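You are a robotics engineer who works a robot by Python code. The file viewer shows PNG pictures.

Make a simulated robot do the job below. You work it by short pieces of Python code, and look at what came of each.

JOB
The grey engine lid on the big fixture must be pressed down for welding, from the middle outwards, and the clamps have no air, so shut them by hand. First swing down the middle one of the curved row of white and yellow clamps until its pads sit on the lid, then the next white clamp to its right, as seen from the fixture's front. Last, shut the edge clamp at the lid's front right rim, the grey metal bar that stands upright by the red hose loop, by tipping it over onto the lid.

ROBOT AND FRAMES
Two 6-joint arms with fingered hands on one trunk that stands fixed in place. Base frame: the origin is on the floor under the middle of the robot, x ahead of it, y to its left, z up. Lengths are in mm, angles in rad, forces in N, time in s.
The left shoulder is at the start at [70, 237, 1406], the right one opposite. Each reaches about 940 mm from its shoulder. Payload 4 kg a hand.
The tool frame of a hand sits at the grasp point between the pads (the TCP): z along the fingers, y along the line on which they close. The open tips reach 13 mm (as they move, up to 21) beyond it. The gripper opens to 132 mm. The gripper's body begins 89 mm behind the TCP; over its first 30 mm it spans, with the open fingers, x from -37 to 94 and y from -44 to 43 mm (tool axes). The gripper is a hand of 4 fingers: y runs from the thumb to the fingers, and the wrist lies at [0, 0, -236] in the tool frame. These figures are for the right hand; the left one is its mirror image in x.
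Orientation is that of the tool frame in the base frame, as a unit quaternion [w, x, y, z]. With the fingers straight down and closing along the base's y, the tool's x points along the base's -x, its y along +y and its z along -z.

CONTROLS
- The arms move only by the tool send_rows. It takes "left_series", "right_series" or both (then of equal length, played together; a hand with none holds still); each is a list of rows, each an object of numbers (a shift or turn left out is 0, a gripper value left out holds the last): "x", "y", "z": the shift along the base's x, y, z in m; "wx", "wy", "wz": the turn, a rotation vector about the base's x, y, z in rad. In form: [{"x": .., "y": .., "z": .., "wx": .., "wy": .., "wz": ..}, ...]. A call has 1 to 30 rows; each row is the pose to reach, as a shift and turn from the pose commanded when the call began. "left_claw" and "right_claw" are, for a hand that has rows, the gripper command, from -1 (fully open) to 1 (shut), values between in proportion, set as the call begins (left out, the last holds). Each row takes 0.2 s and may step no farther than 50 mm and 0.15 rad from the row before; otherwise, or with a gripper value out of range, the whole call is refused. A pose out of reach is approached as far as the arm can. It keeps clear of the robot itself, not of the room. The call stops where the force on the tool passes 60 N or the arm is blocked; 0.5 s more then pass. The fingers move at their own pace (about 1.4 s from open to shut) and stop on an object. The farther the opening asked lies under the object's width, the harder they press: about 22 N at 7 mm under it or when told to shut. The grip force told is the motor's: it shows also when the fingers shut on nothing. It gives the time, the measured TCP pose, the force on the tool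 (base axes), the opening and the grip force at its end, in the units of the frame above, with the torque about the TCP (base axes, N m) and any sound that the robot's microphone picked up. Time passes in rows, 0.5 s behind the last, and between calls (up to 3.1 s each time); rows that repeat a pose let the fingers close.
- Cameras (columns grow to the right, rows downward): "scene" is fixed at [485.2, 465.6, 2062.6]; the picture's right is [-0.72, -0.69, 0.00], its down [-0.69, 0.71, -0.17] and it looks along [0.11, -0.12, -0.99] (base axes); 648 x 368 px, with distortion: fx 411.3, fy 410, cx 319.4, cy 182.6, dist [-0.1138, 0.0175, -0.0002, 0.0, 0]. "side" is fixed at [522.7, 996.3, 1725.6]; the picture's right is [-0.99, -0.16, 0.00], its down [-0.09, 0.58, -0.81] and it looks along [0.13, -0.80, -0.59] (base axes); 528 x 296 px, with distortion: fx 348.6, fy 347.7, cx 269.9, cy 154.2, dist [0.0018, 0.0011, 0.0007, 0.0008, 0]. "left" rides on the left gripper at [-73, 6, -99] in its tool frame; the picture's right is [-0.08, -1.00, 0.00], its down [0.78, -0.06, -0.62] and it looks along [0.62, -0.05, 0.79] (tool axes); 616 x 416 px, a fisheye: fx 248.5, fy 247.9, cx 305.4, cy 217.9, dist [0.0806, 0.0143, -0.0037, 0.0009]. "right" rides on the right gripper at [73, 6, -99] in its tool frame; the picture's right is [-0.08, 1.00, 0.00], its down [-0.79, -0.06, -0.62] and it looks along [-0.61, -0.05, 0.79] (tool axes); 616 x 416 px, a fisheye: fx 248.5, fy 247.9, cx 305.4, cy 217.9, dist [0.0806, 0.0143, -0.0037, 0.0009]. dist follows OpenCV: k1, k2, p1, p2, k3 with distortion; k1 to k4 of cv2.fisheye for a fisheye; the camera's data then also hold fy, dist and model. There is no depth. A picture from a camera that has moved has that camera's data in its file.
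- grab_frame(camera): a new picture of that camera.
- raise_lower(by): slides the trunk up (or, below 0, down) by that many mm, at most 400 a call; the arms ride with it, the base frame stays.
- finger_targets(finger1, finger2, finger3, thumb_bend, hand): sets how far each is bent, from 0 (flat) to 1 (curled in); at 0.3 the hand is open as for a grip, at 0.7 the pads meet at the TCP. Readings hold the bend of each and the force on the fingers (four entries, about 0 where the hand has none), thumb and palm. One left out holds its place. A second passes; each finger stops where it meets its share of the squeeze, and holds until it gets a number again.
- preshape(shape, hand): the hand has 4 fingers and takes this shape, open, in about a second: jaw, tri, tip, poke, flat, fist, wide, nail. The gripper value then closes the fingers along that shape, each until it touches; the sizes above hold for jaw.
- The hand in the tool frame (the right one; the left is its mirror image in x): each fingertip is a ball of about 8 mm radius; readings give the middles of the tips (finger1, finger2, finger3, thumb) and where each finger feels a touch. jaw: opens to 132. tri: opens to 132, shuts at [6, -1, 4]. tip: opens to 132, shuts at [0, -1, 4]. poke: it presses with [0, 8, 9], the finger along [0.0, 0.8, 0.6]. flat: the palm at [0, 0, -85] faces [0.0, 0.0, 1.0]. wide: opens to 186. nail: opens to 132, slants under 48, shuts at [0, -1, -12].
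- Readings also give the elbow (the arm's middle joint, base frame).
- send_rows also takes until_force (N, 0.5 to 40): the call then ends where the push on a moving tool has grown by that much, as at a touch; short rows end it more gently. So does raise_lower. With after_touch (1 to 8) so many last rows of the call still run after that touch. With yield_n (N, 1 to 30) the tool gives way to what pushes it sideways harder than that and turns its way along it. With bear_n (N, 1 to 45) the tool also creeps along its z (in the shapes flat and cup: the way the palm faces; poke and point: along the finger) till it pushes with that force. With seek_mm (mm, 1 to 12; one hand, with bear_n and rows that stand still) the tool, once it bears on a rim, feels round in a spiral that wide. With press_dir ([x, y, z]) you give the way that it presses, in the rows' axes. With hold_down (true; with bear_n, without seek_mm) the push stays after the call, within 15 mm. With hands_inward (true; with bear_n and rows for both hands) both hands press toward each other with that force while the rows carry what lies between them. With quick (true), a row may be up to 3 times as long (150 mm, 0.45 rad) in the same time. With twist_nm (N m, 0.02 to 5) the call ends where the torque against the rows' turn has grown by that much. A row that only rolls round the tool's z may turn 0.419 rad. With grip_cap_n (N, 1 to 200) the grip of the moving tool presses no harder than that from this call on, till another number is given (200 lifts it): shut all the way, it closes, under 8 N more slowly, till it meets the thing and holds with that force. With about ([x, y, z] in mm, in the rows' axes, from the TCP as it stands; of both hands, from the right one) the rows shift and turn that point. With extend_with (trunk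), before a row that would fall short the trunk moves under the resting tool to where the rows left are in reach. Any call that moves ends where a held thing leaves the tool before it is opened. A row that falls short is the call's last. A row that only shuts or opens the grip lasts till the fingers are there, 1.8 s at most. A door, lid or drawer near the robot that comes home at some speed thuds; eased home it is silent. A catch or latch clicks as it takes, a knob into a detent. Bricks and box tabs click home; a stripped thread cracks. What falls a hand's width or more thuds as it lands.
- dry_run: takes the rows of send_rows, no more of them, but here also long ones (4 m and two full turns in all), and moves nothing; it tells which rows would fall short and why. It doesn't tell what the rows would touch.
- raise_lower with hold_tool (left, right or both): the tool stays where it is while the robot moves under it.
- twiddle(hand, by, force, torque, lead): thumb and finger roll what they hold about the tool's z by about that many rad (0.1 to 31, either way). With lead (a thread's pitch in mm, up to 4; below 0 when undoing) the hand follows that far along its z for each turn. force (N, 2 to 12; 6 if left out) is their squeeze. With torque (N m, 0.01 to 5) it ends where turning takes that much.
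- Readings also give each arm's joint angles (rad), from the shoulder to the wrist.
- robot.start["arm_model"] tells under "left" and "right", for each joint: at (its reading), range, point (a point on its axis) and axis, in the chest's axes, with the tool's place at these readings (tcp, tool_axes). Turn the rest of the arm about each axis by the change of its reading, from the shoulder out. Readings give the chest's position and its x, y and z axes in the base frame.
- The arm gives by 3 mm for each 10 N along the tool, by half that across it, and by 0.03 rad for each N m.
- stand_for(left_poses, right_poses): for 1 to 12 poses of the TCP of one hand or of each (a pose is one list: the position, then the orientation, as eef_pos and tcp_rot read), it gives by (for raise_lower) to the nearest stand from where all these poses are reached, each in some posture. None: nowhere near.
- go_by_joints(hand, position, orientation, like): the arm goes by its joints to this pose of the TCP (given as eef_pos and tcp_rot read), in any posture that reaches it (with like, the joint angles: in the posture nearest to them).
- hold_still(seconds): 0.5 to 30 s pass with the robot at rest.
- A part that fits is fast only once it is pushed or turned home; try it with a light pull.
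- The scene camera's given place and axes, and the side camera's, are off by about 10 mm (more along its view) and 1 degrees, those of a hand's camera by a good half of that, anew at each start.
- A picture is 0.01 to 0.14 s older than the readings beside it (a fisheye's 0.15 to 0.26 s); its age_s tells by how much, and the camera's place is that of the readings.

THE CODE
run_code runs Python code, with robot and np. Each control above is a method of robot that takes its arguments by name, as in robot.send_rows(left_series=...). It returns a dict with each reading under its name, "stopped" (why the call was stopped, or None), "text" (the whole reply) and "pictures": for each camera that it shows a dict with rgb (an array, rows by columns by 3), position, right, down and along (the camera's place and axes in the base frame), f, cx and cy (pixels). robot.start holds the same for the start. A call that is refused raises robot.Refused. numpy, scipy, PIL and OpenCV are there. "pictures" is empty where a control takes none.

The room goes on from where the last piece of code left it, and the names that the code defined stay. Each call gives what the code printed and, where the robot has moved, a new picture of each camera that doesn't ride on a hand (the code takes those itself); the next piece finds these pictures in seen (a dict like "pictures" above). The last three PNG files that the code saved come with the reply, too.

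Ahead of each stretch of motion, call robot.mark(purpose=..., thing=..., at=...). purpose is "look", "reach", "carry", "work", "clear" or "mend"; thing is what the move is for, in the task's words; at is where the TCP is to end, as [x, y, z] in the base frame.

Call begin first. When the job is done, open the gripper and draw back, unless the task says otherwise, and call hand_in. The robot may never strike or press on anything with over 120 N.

Request:
begin()

```text
The code runs in /workdir/runs/start0.
t: 0.0
left_eef_pos: [405.4, 528.5, 1352.7]
left_tcp_rot: [0.001, 0.0, 1.0, 0.0]
left_force: [-0.3, -0.1, 0.4]
left_ft_torque: [0.0, 0.0, -0.02]
left_grip_width: 132.0
left_grasp_force: 0.0
left_shape: jaw
left_bend: [0.3, 0.3, 0.3, 0.3]
left_finger forces: [0.0, 0.0, 0.0, 0.0, 0.0, 0.0]
left_fingertips: [[-23.5, 73.7, 5.3], [-0.2, 74.2, 5.1], [23.2, 73.9, 4.9], [0.3, -75.6, 4.7]]
left_joint angles: [0.258, 1.876, 0.0, 1.815, -1.215, 1.749, -1.335]
left_elbow: [71.9, 580.2, 1517.6]
right_eef_pos: [678.1, 22.4, 1411.1]
right_tcp_rot: [0.001, 0.0, 1.0, 0.0]
right_force: [-0.1, 0.7, -0.4]
right_ft_torque: [-0.03, 0.0, 0.07]
right_grip_width: 132.3
right_grasp_force: 0.0
right_shape: jaw
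right_bend: [0.3, 0.3, 0.3, 0.3]
right_finger forces: [0.0, 0.0, 0.0, 0.0, 0.0, 0.0]
right_fingertips: [[23.5, 74.0, 5.0], [0.3, 73.9, 5.0], [-23.3, 74.2, 5.1], [0.0, -74.8, 4.4]]
right_joint angles: [1.861, -0.377, 0.0, 0.168, 0.117, -2.005, -1.159]
right_elbow: [380.0, -108.1, 1529.8]
trunk travel left (down, up): [-889.0, 51.0]
chest position: [1.1, 0.3, 1405.4]
chest axes: [[1.0, -0.0001, -0.0003], [0.0001, 1.0, -0.0002], [0.0003, 0.0002, 1.0]]
at 0 s; pictures: scene, side
```

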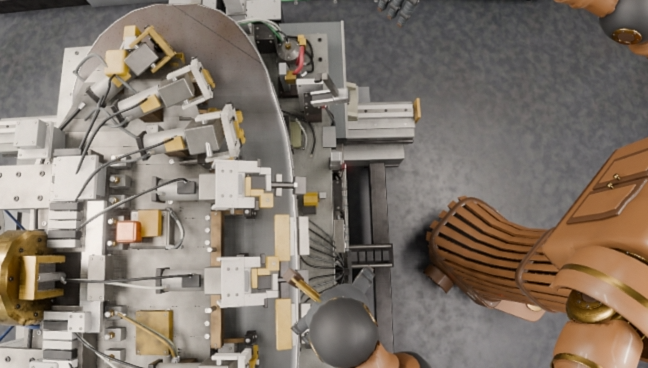

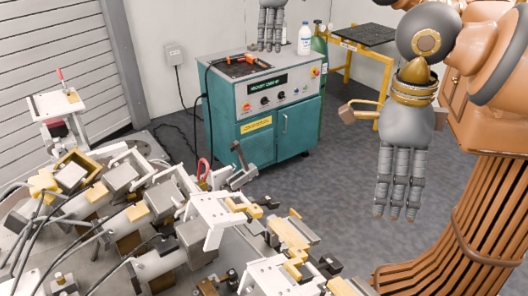

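```python
import numpy as np, cv2, pickle
from PIL import Image
print(robot.start.keys())
print(robot.start['arm_model'])
P={}
for c in ['scene','side','left','right']:
    r=robot.grab_frame(camera=c)
    P[c]=r['pictures'][c]
    print(c,{k:v for k,v in P[c].items() if k!='rgb'})
def up(p,name,s=3,box=None):
    im=Image.fromarray(p['rgb'])
    if box: im=im.crop(box)
    im=im.resize((int(im.width*s),int(im.height*s)),Image.LANCZOS); im.save(name)
up(P['scene'],'scene0.png',3)
up(P['side'],'side0.png',3)
up(P['left'],'left0.png',2.5)
```

```text
dict_keys(['stopped', 'text', 't', 'left_eef_pos', 'left_tcp_rot', 'left_force', 'left_ft_torque', 'left_grip_width', 'left_grasp_force', 'left_shape', 'left_bend', 'left_finger forces', 'left_fingertips', 'left_joint angles', 'left_elbow', 'right_eef_pos', 'right_tcp_rot', 'right_force', 'right_ft_torque', 'right_grip_width', 'right_grasp_force', 'right_shape', 'right_bend', 'right_finger forces', 'right_fingertips', 'right_joint angles', 'right_elbow', 'trunk travel left (down, up)', 'chest position', 'chest axes', 'pictures', 'arm_model'])
{'left': {'at': [0.25813, 1.87553, 0.0, 1.81444, -1.21475, 1.74952, -1.33518], 'range': [[-1.15192, 2.96706], [-0.40143, 2.56563], [0.0, 0.0], [0.03491, 2.51327], [-2.86234, 2.86234], [-2.00713, 2.00713], [-3.00197, 3.00197]], 'point': [[69.5, 163.5, 0.3], [69.5, 236.5, 0.3], [61.3, 339.0, 31.5], [72.3, 578.3, 112.3], [181.8, 582.1, 142.5], [404.1, 528.6, 183.9], [404.1, 528.7, 128.9]], 'axis': [[0.0, -1.0, -0.0002], [0.9668, 0.0, 0.2556], [0.0, 0.0, 0.0], [0.2438, 0.3002, -0.9222], [-0.9567, 0.2302, -0.178], [0.2339, 0.9723, 0.0003], [-0.0003, -0.0003, 1.0]], 'slides': [False, False, False, False, False, False, False], 'tcp': [404.2, 528.7, -52.5], 'tool_axes': [[-1.0, 0.0004, -0.0003],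 [0.0004, 1.0, 0.0003], [0.0003, 0.0003, -1.0]]}, 'right': {'at': [1.86087, -0.37682, 0.0, 0.16703, 0.11641, -2.00591, -1.1589], 'range': [[-1.15192, 2.96706], [-0.40143, 2.56563], [0.0, 0.0], [0.03491, 2.51327], [-2.86234, 2.86234], [-2.00713, 2.00713], [-3.00197, 3.00197]], 'point': [[69.5, -164.0, 0.2], [69.5, -237.0, 0.2], [165.3, -197.4, 28.9], [379.9, -105.1, 125.6], [484.2, -63.5, 143.6], [677.2, 20.8, 241.6], [677.2, 20.8, 186.6]], 'axis': [[0.0, -1.0, -0.0002], [0.2863, 0.0002, -0.9581], [0.0, 0.0, 0.0], [0.3526, -0.9298, 0.1052], [0.8309, 0.3628, 0.4219], [0.4002, -0.9164, -0.0001], [0.0003, 0.0003, -1.0]], 'slides': [False, False, False, False, False, False, False], 'tcp': [677.3, 20.8, 5.2], 'tool_axes': [[-1.0, 0.0002, -0.0003], [0.0002, 1.0, 0.0003], [0.0003, 0.0003, -1.0]]}}
scene {'position': array([ 485.2,  465.6, 2062.6]), 'right': array([-0.7193, -0.6947,  0.    ]), 'down': array([-0.6852,  0.7094, -0.1652]), 'along': array([ 0.1148, -0.1188, -0.9863]), 'f': 411.3, 'cx': 319.4, 'cy': 182.6, 'fy': 410.0, 'dist': array([-0.1138,  0.0175, -0.0002,  0.    ,  0.    ]), 'model': 'radial', 'age_s': 0.069}
side {'position': array([ 522.7,  996.3, 1725.6]), 'right': array([-0.9874, -0.1583,  0.    ]), 'down': array([-0.0937,  0.5842, -0.8062]), 'along': array([ 0.1276, -0.796 , -0.5916]), 'f': 348.6, 'cx': 269.9, 'cy': 154.2, 'fy': 347.7, 'dist': array([0.0018, 0.0011, 0.0007, 0.0008, 0.    ]), 'model': 'radial', 'age_s': 0.07}
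left {'position': array([ 478.1,  535.7, 1450.7]), 'right': array([ 0.0773, -0.997 , -0.001 ]), 'down': array([-0.7846, -0.0615,  0.6169]), 'along': array([-0.6152, -0.047 , -0.787 ]), 'f': 248.5, 'cx': 305.4, 'cy': 217.9, 'fy': 247.9, 'dist': array([ 0.0806,  0.0143, -0.0037,  0.0009]), 'model': 'fisheye', 'age_s': 0.252}
right {'position': array([ 604.1,   27.2, 1508.4]), 'right': array([7.81e-02, 9.97e-01, 1.00e-04]), 'down': array([ 0.7848, -0.0615,  0.6167]), 'along': array([ 0.6148, -0.0481, -0.7872]), 'f': 248.5, 'cx': 305.4, 'cy': 217.9, 'fy': 247.9, 'dist': array([ 0.0806,  0.0143, -0.0037,  0.0009]), 'model': 'fisheye', 'age_s': 0.22}
at 0 s; pictures: scene0.png, side0.png, left0.png
```

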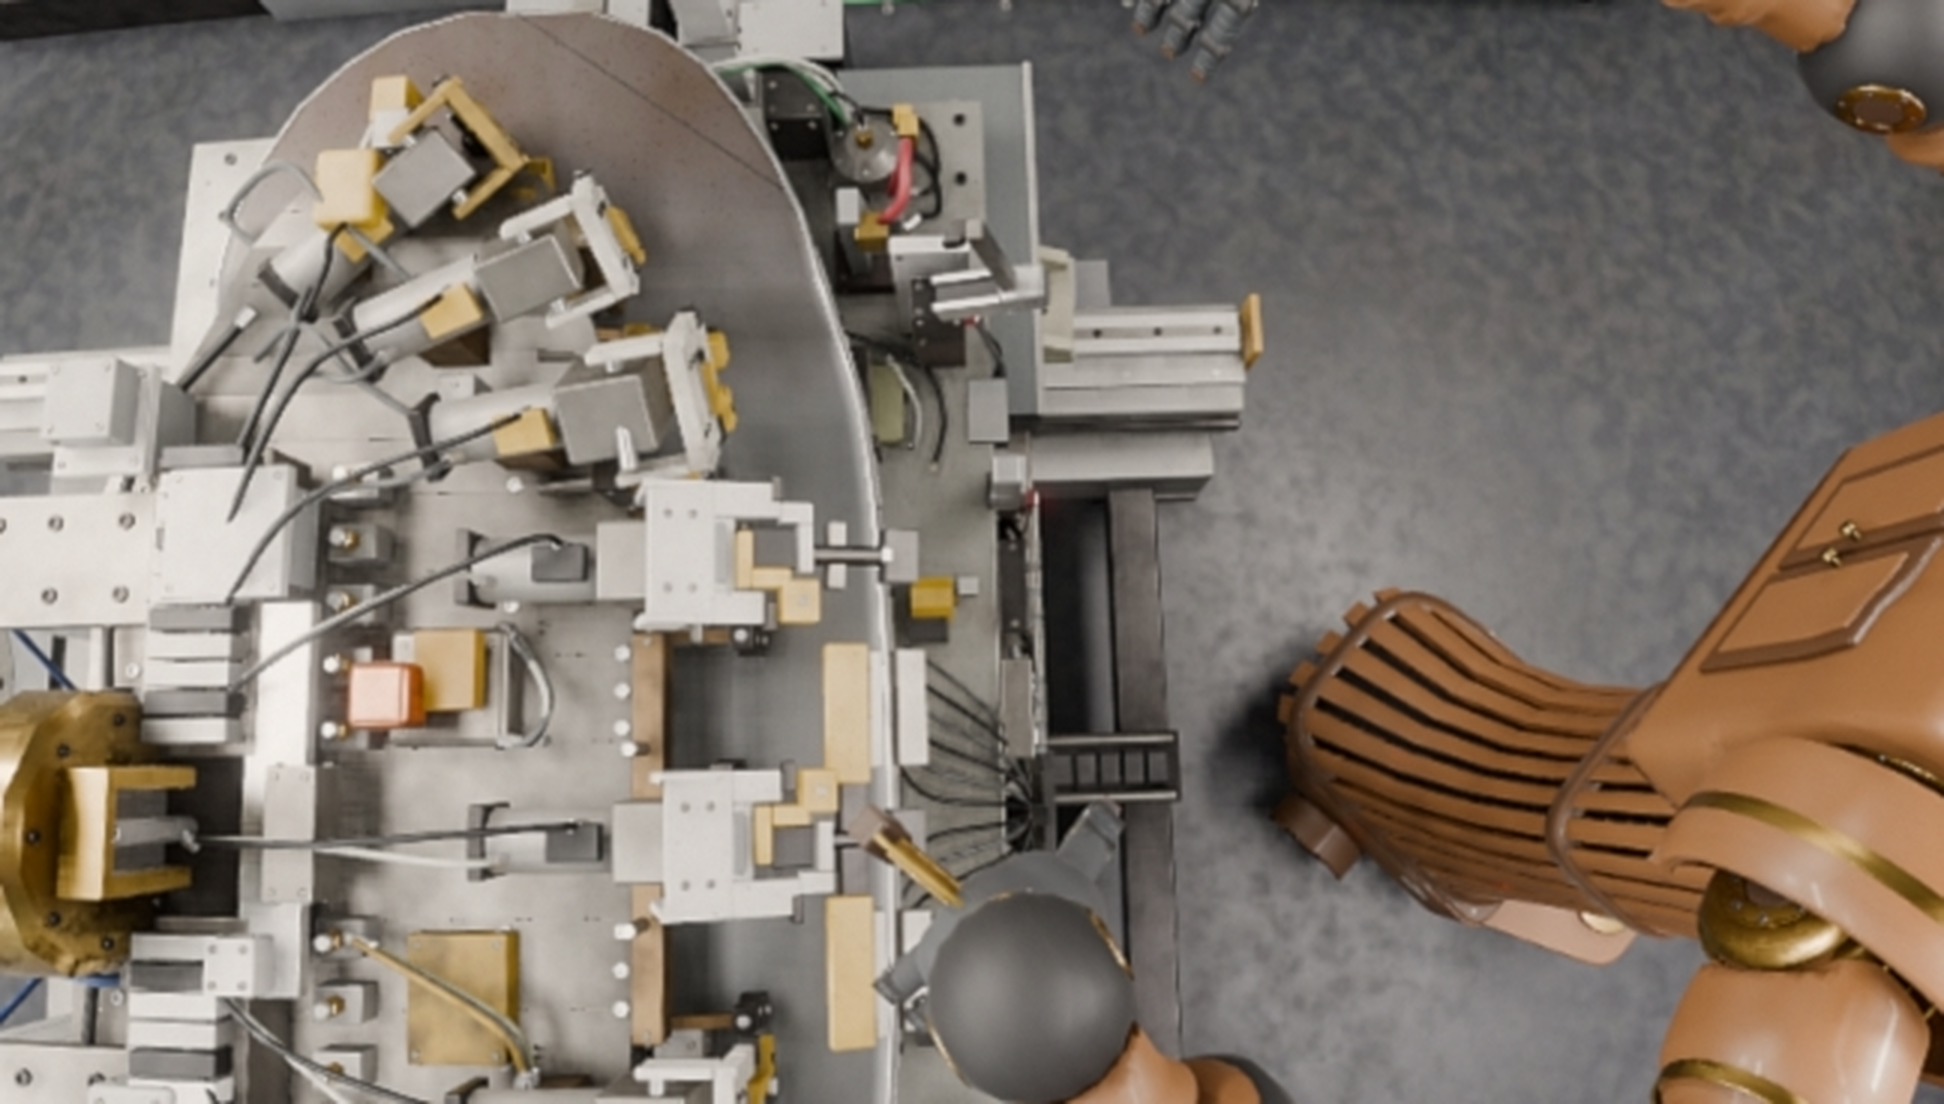

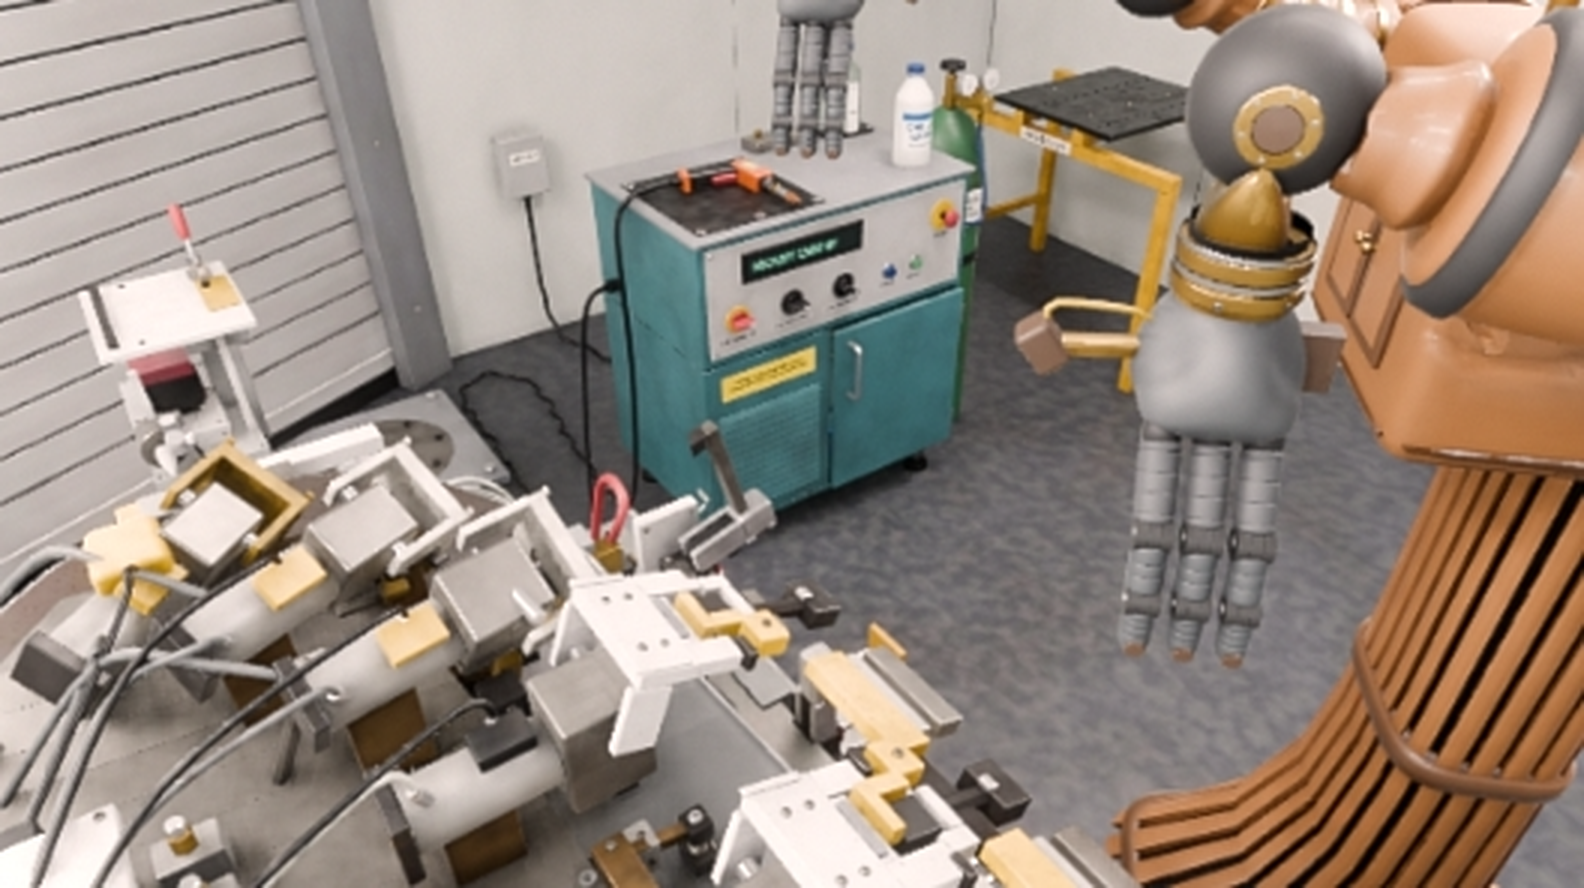

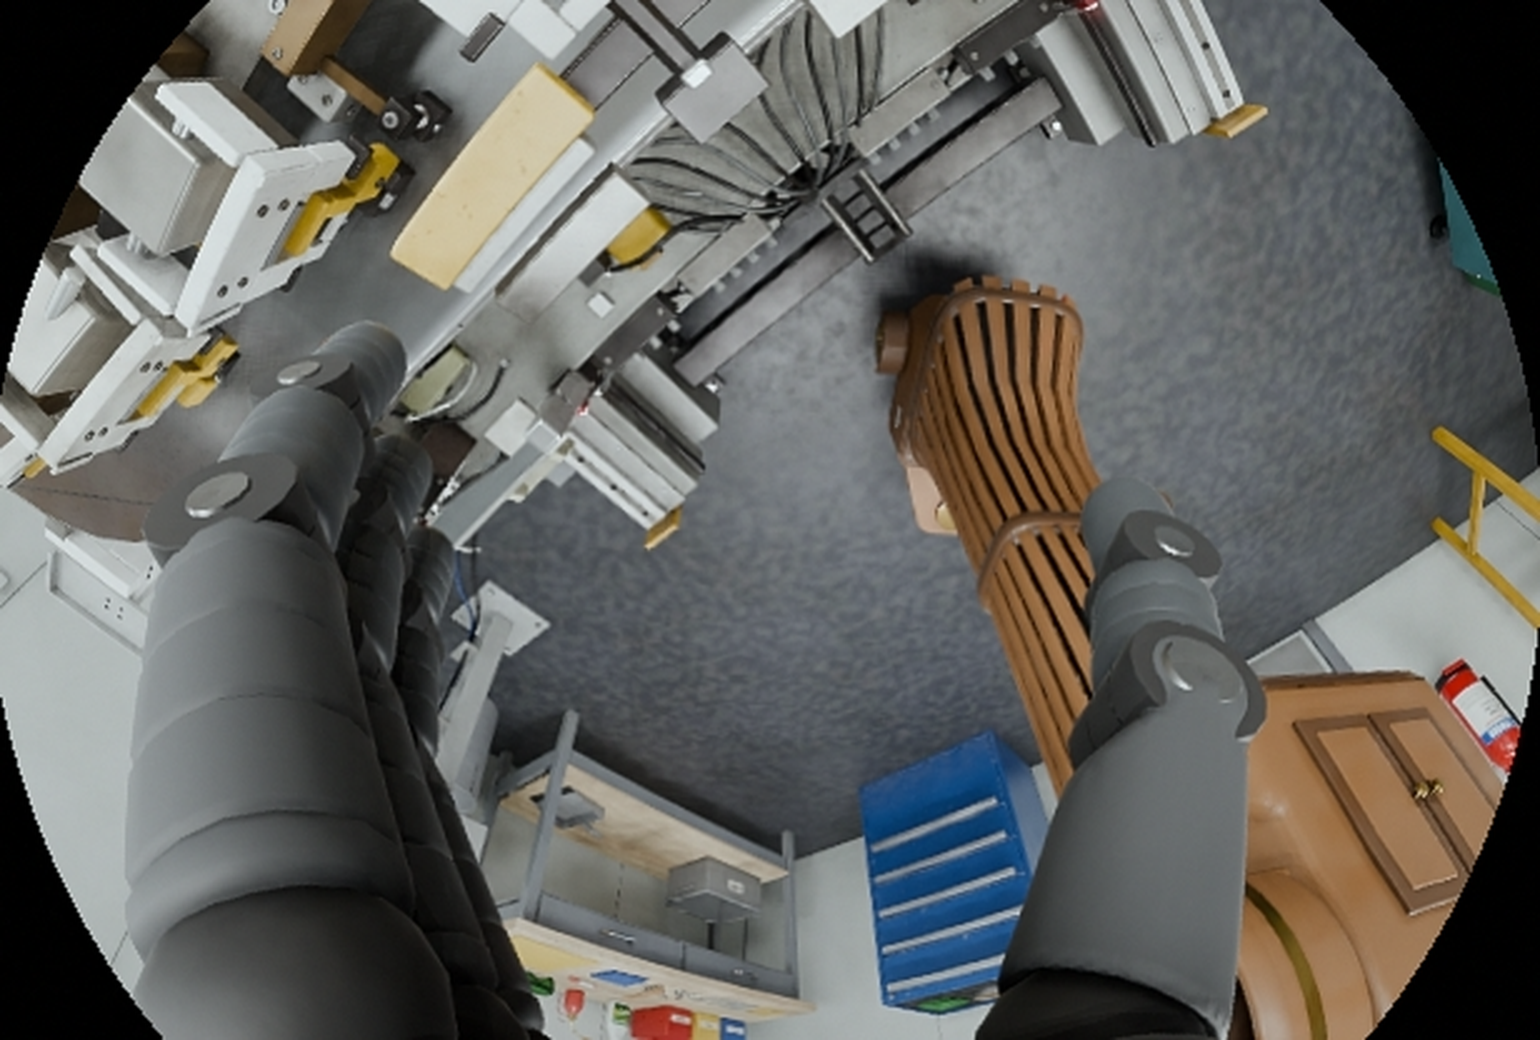

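```python
up(P['right'],'right0.png',2.5)
up(P['scene'],'scene0c.png',7,(150,10,390,230))
up(P['side'],'side0c.png',6,(20,110,330,296))
```

```text
at 0 s; pictures: right0.png, scene0c.png, side0c.png
```

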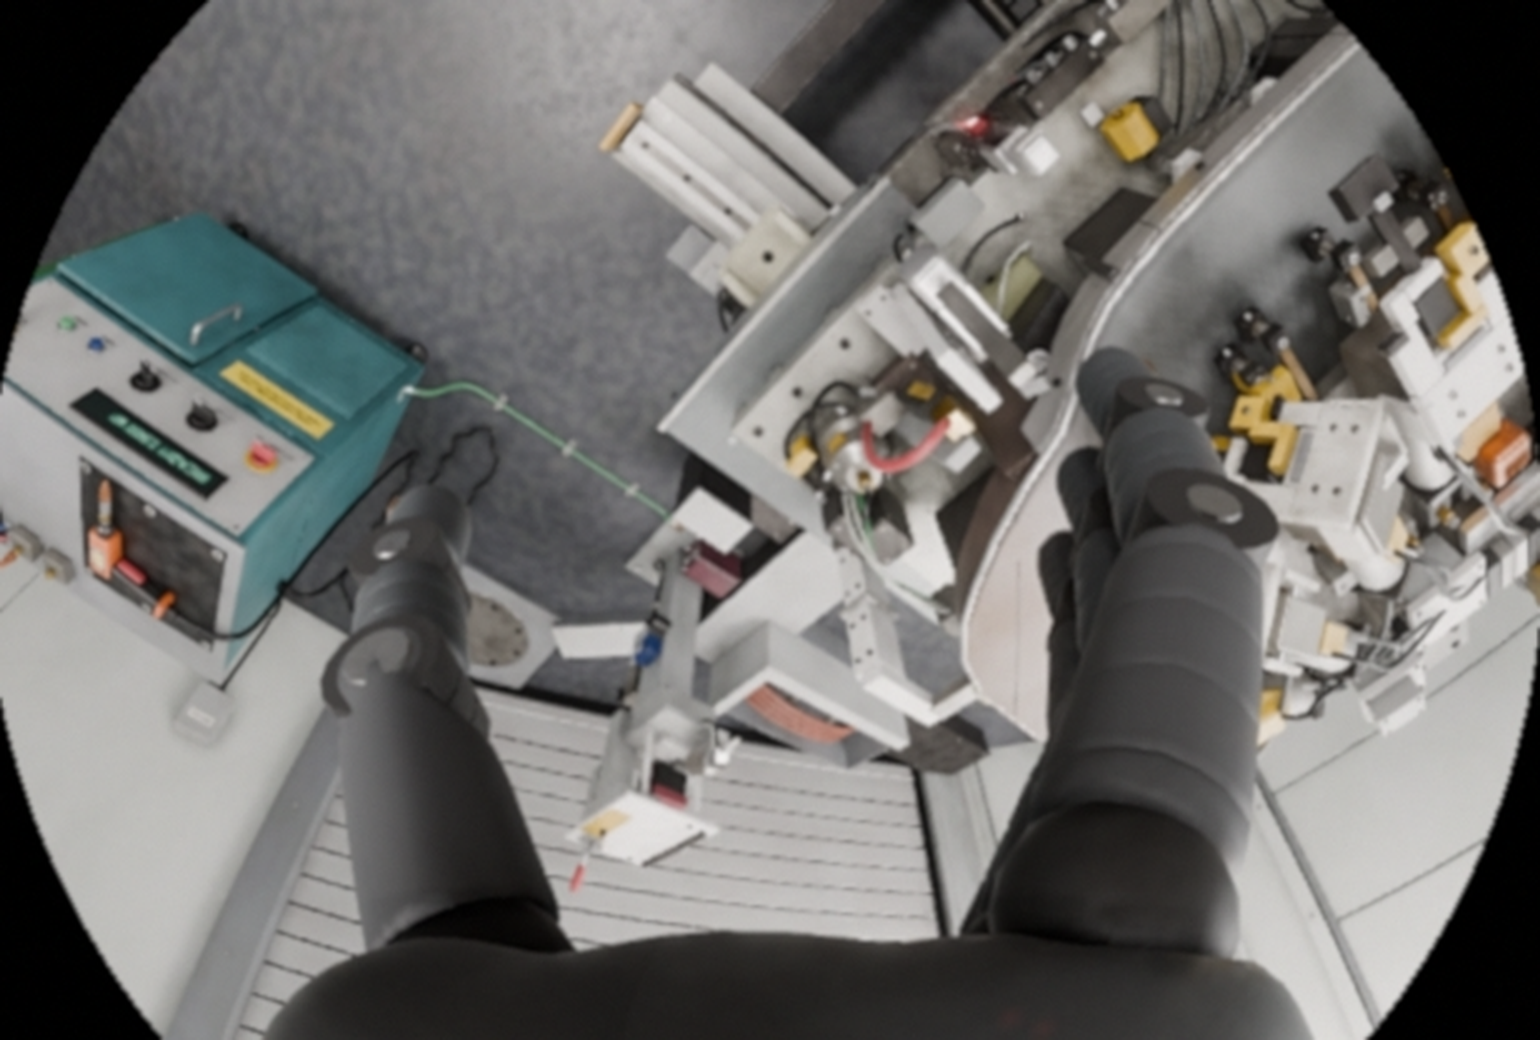

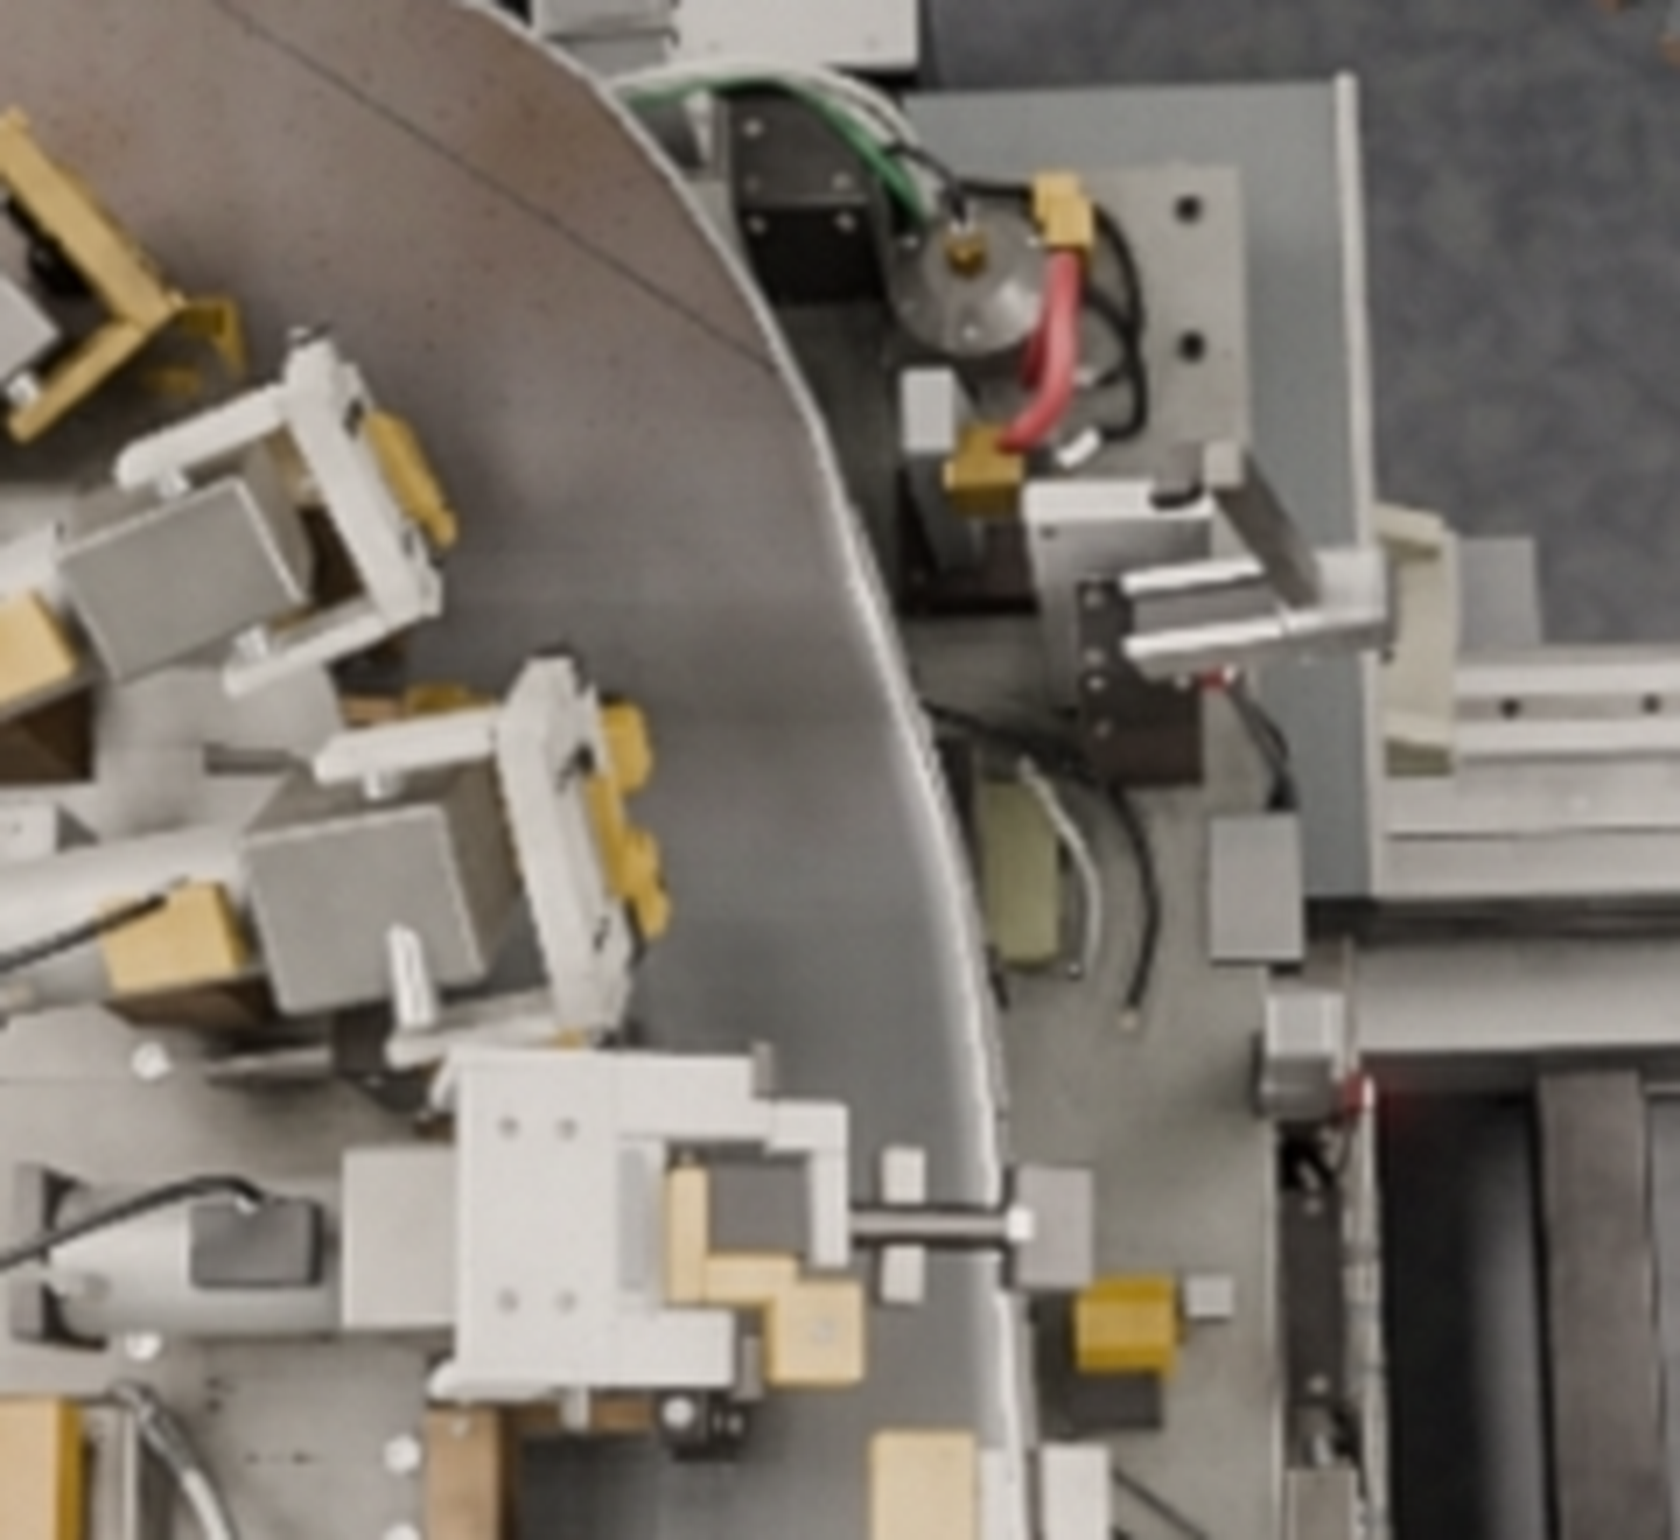

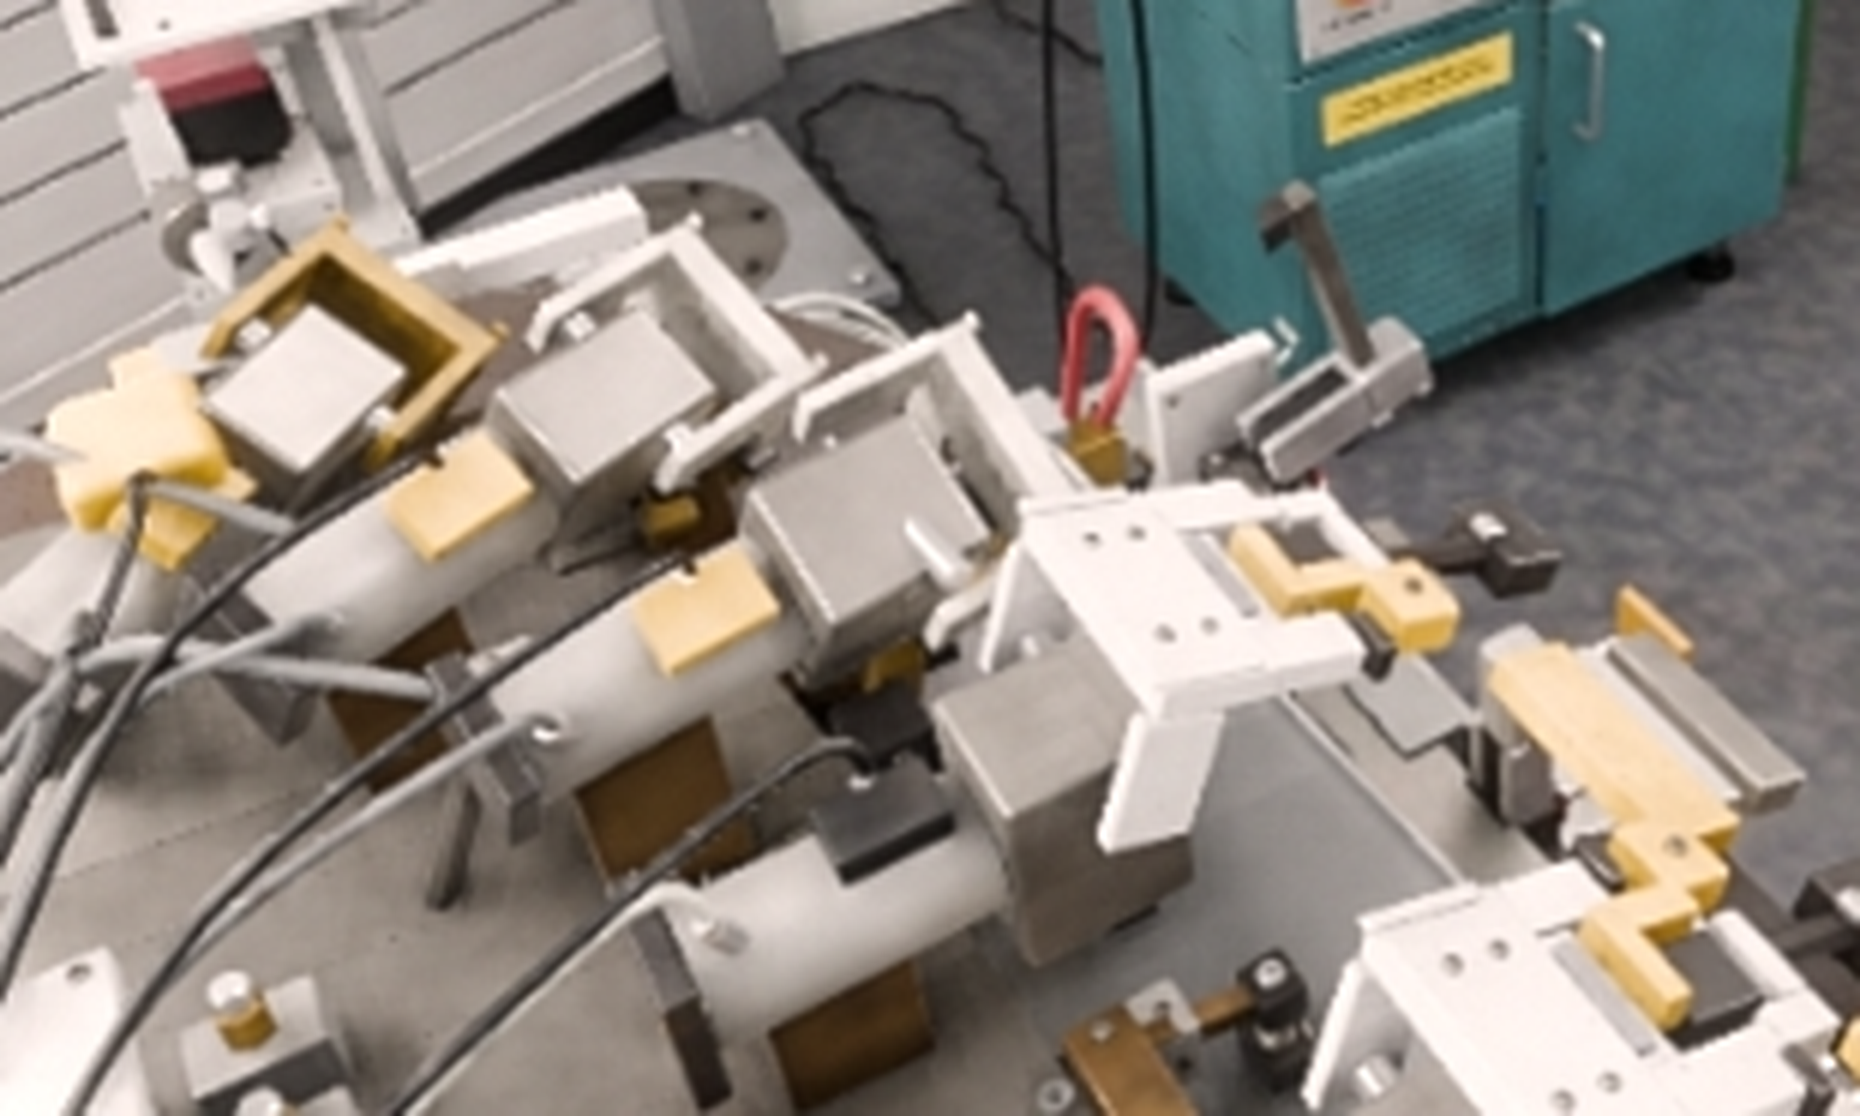

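```python
def Rm(p): return np.array([p['right'],p['down'],p['along']])
def Kmat(p): return np.array([[p['f'],0,p['cx']],[0,p.get('fy',p['f']),p['cy']],[0,0,1.]])
def ray(p,uv):
    pts=np.array(uv,float).reshape(1,1,2)
    if p['model']=='fisheye':
        x=(uv[0]-p['cx'])/p['f']; y=(uv[1]-p['cy'])/p['fy']
        td=np.hypot(x,y); k=p['dist']; t=td
        for _ in range(30):
            f=t*(1+k[0]*t**2+k[1]*t**4+k[2]*t**6+k[3]*t**8)-td
            df=1+3*k[0]*t**2+5*k[1]*t**4+7*k[2]*t**6+9*k[3]*t**8
            t-=f/df
        d=np.array([np.sin(t)*x/td,np.sin(t)*y/td,np.cos(t)])
    else:
        n=cv2.undistortPointsIter(pts,Kmat(p),np.array(p['dist'],float),None,None,(3,100,1e-9))[0,0]
        d=np.array([n[0],n[1],1.])
    d=Rm(p).T@d
    return d/np.linalg.norm(d)
def proj(p,X):
    X=np.atleast_2d(np.array(X,float))
    c=(X-p['position'])@Rm(p).T
    if p['model']=='fisheye':
        r=np.hypot(c[:,0],c[:,1])+1e-12; t=np.arctan2(r,c[:,2]); k=p['dist']
        td=t*(1+k[0]*t**2+k[1]*t**4+k[2]*t**6+k[3]*t**8)
        return np.c_[p['cx']+p['f']*td*c[:,0]/r,p['cy']+p['fy']*td*c[:,1]/r]
    o,_=cv2.projectPoints(c,np.zeros(3),np.zeros(3),Kmat(p),np.array(p['dist'],float))
    return o[:,0]
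def tri(obs):
    A=np.zeros((3,3));b=np.zeros(3)
    for p,uv in obs:
        d=ray(p,uv);M=np.eye(3)-np.outer(d,d);A+=M;b+=M@p['position']
    X=np.linalg.solve(A,b)
    return X,[np.round(proj(p,X)[0]-np.array(uv),1) for p,uv in obs]
def px(u,v,s,o=(0,0)): return ((u+.5)/s-.5+o[0],(v+.5)/s-.5+o[1])
sc=lambda u,v:(P['scene'],px(u,v,7,(150,10)))
s3=lambda u,v:(P['scene'],px(u,v,3))
sd=lambda u,v:(P['side'],px(u,v,6,(20,110)))
d3=lambda u,v:(P['side'],px(u,v,3))
lf=lambda u,v:(P['left'],px(u,v,2.5))
rt=lambda u,v:(P['right'],px(u,v,2.5))
Fv=np.array([-0.7193,-0.6947,0]);Rv=np.array([0.6947,-0.7193,0]);Zv=np.array([0,0,1.])
def fx(X): return np.array([X@Fv,X@Rv,X[2]])
pts={
'Bh1':[sc(508,1126),sd(1092,539)],'Bh2':[sc(567,1127),sd(1136,533)],'Bh3':[sc(508,1299),sd(1165,633)],'Bh4':[sc(567,1300),sd(1210,625)],
'Ah1':[s3(685,806),sd(1452,964)],'Ah2':[s3(711,806),sd(1497,948)],'Ah3':[s3(685,885),sd(1562,1100)],'Ah4':[s3(711,885),sd(1609,1082)],
'Byel':[sc(822,1330),sd(1412,585)],'Btip':[sc(1020,1222),sd(1488,524)],
'Ayel':[s3(819,790),sd(1676,846)],'Atip':[d3(987,781),lf(697,74)],
'bartop':[sc(1224,462),sd(1296,192)],
'hosetop':[sc(1062,350),sd(1098,293)],
'bolt':[sc(680,1412),sd(1270,970)],
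'Bboxcorner':[sc(343,1152),sd(932,705)],'Bboxc2':[sc(343,1327),sd(1005,820)],
}
for k,o in pts.items():
    X,e=tri(o);print(k,np.round(X),np.round(fx(X)),e)
```

```text
Bh1 [ 751.  488. 1211.] [-879.  171. 1211.] [array([0., 0.]), array([-0., -0.])]
Bh2 [ 740.  475. 1205.] [-862.  172. 1205.] [array([0.1, 0.1]), array([-0.1, -0. ])]
Bh3 [ 713.  525. 1208.] [-878.  118. 1208.] [array([-0., -0.]), array([ 0., -0.])]
Bh4 [ 702.  513. 1202.] [-861.  119. 1202.] [array([0., 0.]), array([-0.1, -0. ])]
Ah1 [ 597.  625. 1191.] [-864.  -35. 1191.] [array([0., 0.]), array([-0.1, -0. ])]
Ah2 [ 585.  613. 1185.] [-847.  -35. 1185.] [array([-0.1, -0.1]), array([0.2, 0. ])]
Ah3 [ 559.  664. 1191.] [-863.  -89. 1191.] [array([-0.1, -0.1]), array([0.1, 0. ])]
Ah4 [ 547.  652. 1185.] [-846.  -89. 1185.] [array([-0.2, -0.2]), array([0.3, 0.1])]
Byel [ 642.  465. 1184.] [-785.  111. 1184.] [array([0.3, 0.3]), array([-0.4, -0.1])]
Btip [ 626.  396. 1153.] [-725.  150. 1153.] [array([0.5, 0.5]), array([-0.6, -0.1])]
Ayel [ 538.  554. 1169.] [-772.  -25. 1169.] [array([0.5, 0.6]), array([-0.8, -0.2])]
Atip [ 486.  565. 1169.] [-742.  -69. 1169.] [array([-4.2, -1.2]), array([-1.6,  8. ])]
bartop [ 764.  158. 1138.] [-659.  417. 1138.] [array([0.7, 0.6]), array([-0.7, -0.2])]
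hosetop [ 877.  136. 1042.] [-725.  512. 1042.] [array([-1.6, -1.3]), array([1.6, 0.4])]
bolt [ 689.  522. 1023.] [-858.  103. 1023.] [array([-0.4, -0.3]), array([0.5, 0.1])]
Bboxcorner [ 799.  532. 1165.] [-944.  172. 1165.] [array([-0.5, -0.3]), array([0.6, 0.1])]
Bboxc2 [ 759.  572. 1159.] [-943.  116. 1159.] [array([-0.3, -0.2]), array([0.4, 0.1])]
at 0 s; pictures: none, as the robot has not moved
```

```python
from PIL import ImageDraw
def grid(p,name,s,box,step=10,marks=None):
    im=Image.fromarray(p['rgb']).crop(box)
    im=im.resize((int(im.width*s),int(im.height*s)),Image.BICUBIC)
    d=ImageDraw.Draw(im)
    for u in range((box[0]//step+1)*step,box[2],step):
        x=(u-box[0]+.5)*s; d.line([(x,0),(x,10)],fill=(255,0,0)); d.text((x+2,10),str(u),fill=(255,0,0))
    for v in range((box[1]//step+1)*step,box[3],step):
        y=(v-box[1]+.5)*s; d.line([(0,y),(10,y)],fill=(255,0,0)); d.text((12,y-5),str(v),fill=(255,0,0))
    if marks is not None:
        for i,(u,v) in enumerate(marks):
            x=(u-box[0]+.5)*s;y=(v-box[1]+.5)*s
            d.ellipse([x-4,y-4,x+4,y+4],outline=(0,255,0)); d.text((x+6,y-5),str(i),fill=(0,255,0))
    im.save(name)
# average several frames to cut the grain
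for c in ['scene','side','left','right']:
    a=[robot.grab_frame(camera=c)['pictures'][c]['rgb'].astype(float) for _ in range(4)]
    P[c]['rgb']=np.clip(np.mean(a,0)+.5,0,255).astype(np.uint8)
grid(P['scene'],'a.png',8,(180,150,340,368))
grid(P['side'],'b.png',9,(160,175,370,296))
grid(P['left'],'c.png',6,(20,0,330,200))
```

```text
at 0 s; pictures: a.png, b.png, c.png
```

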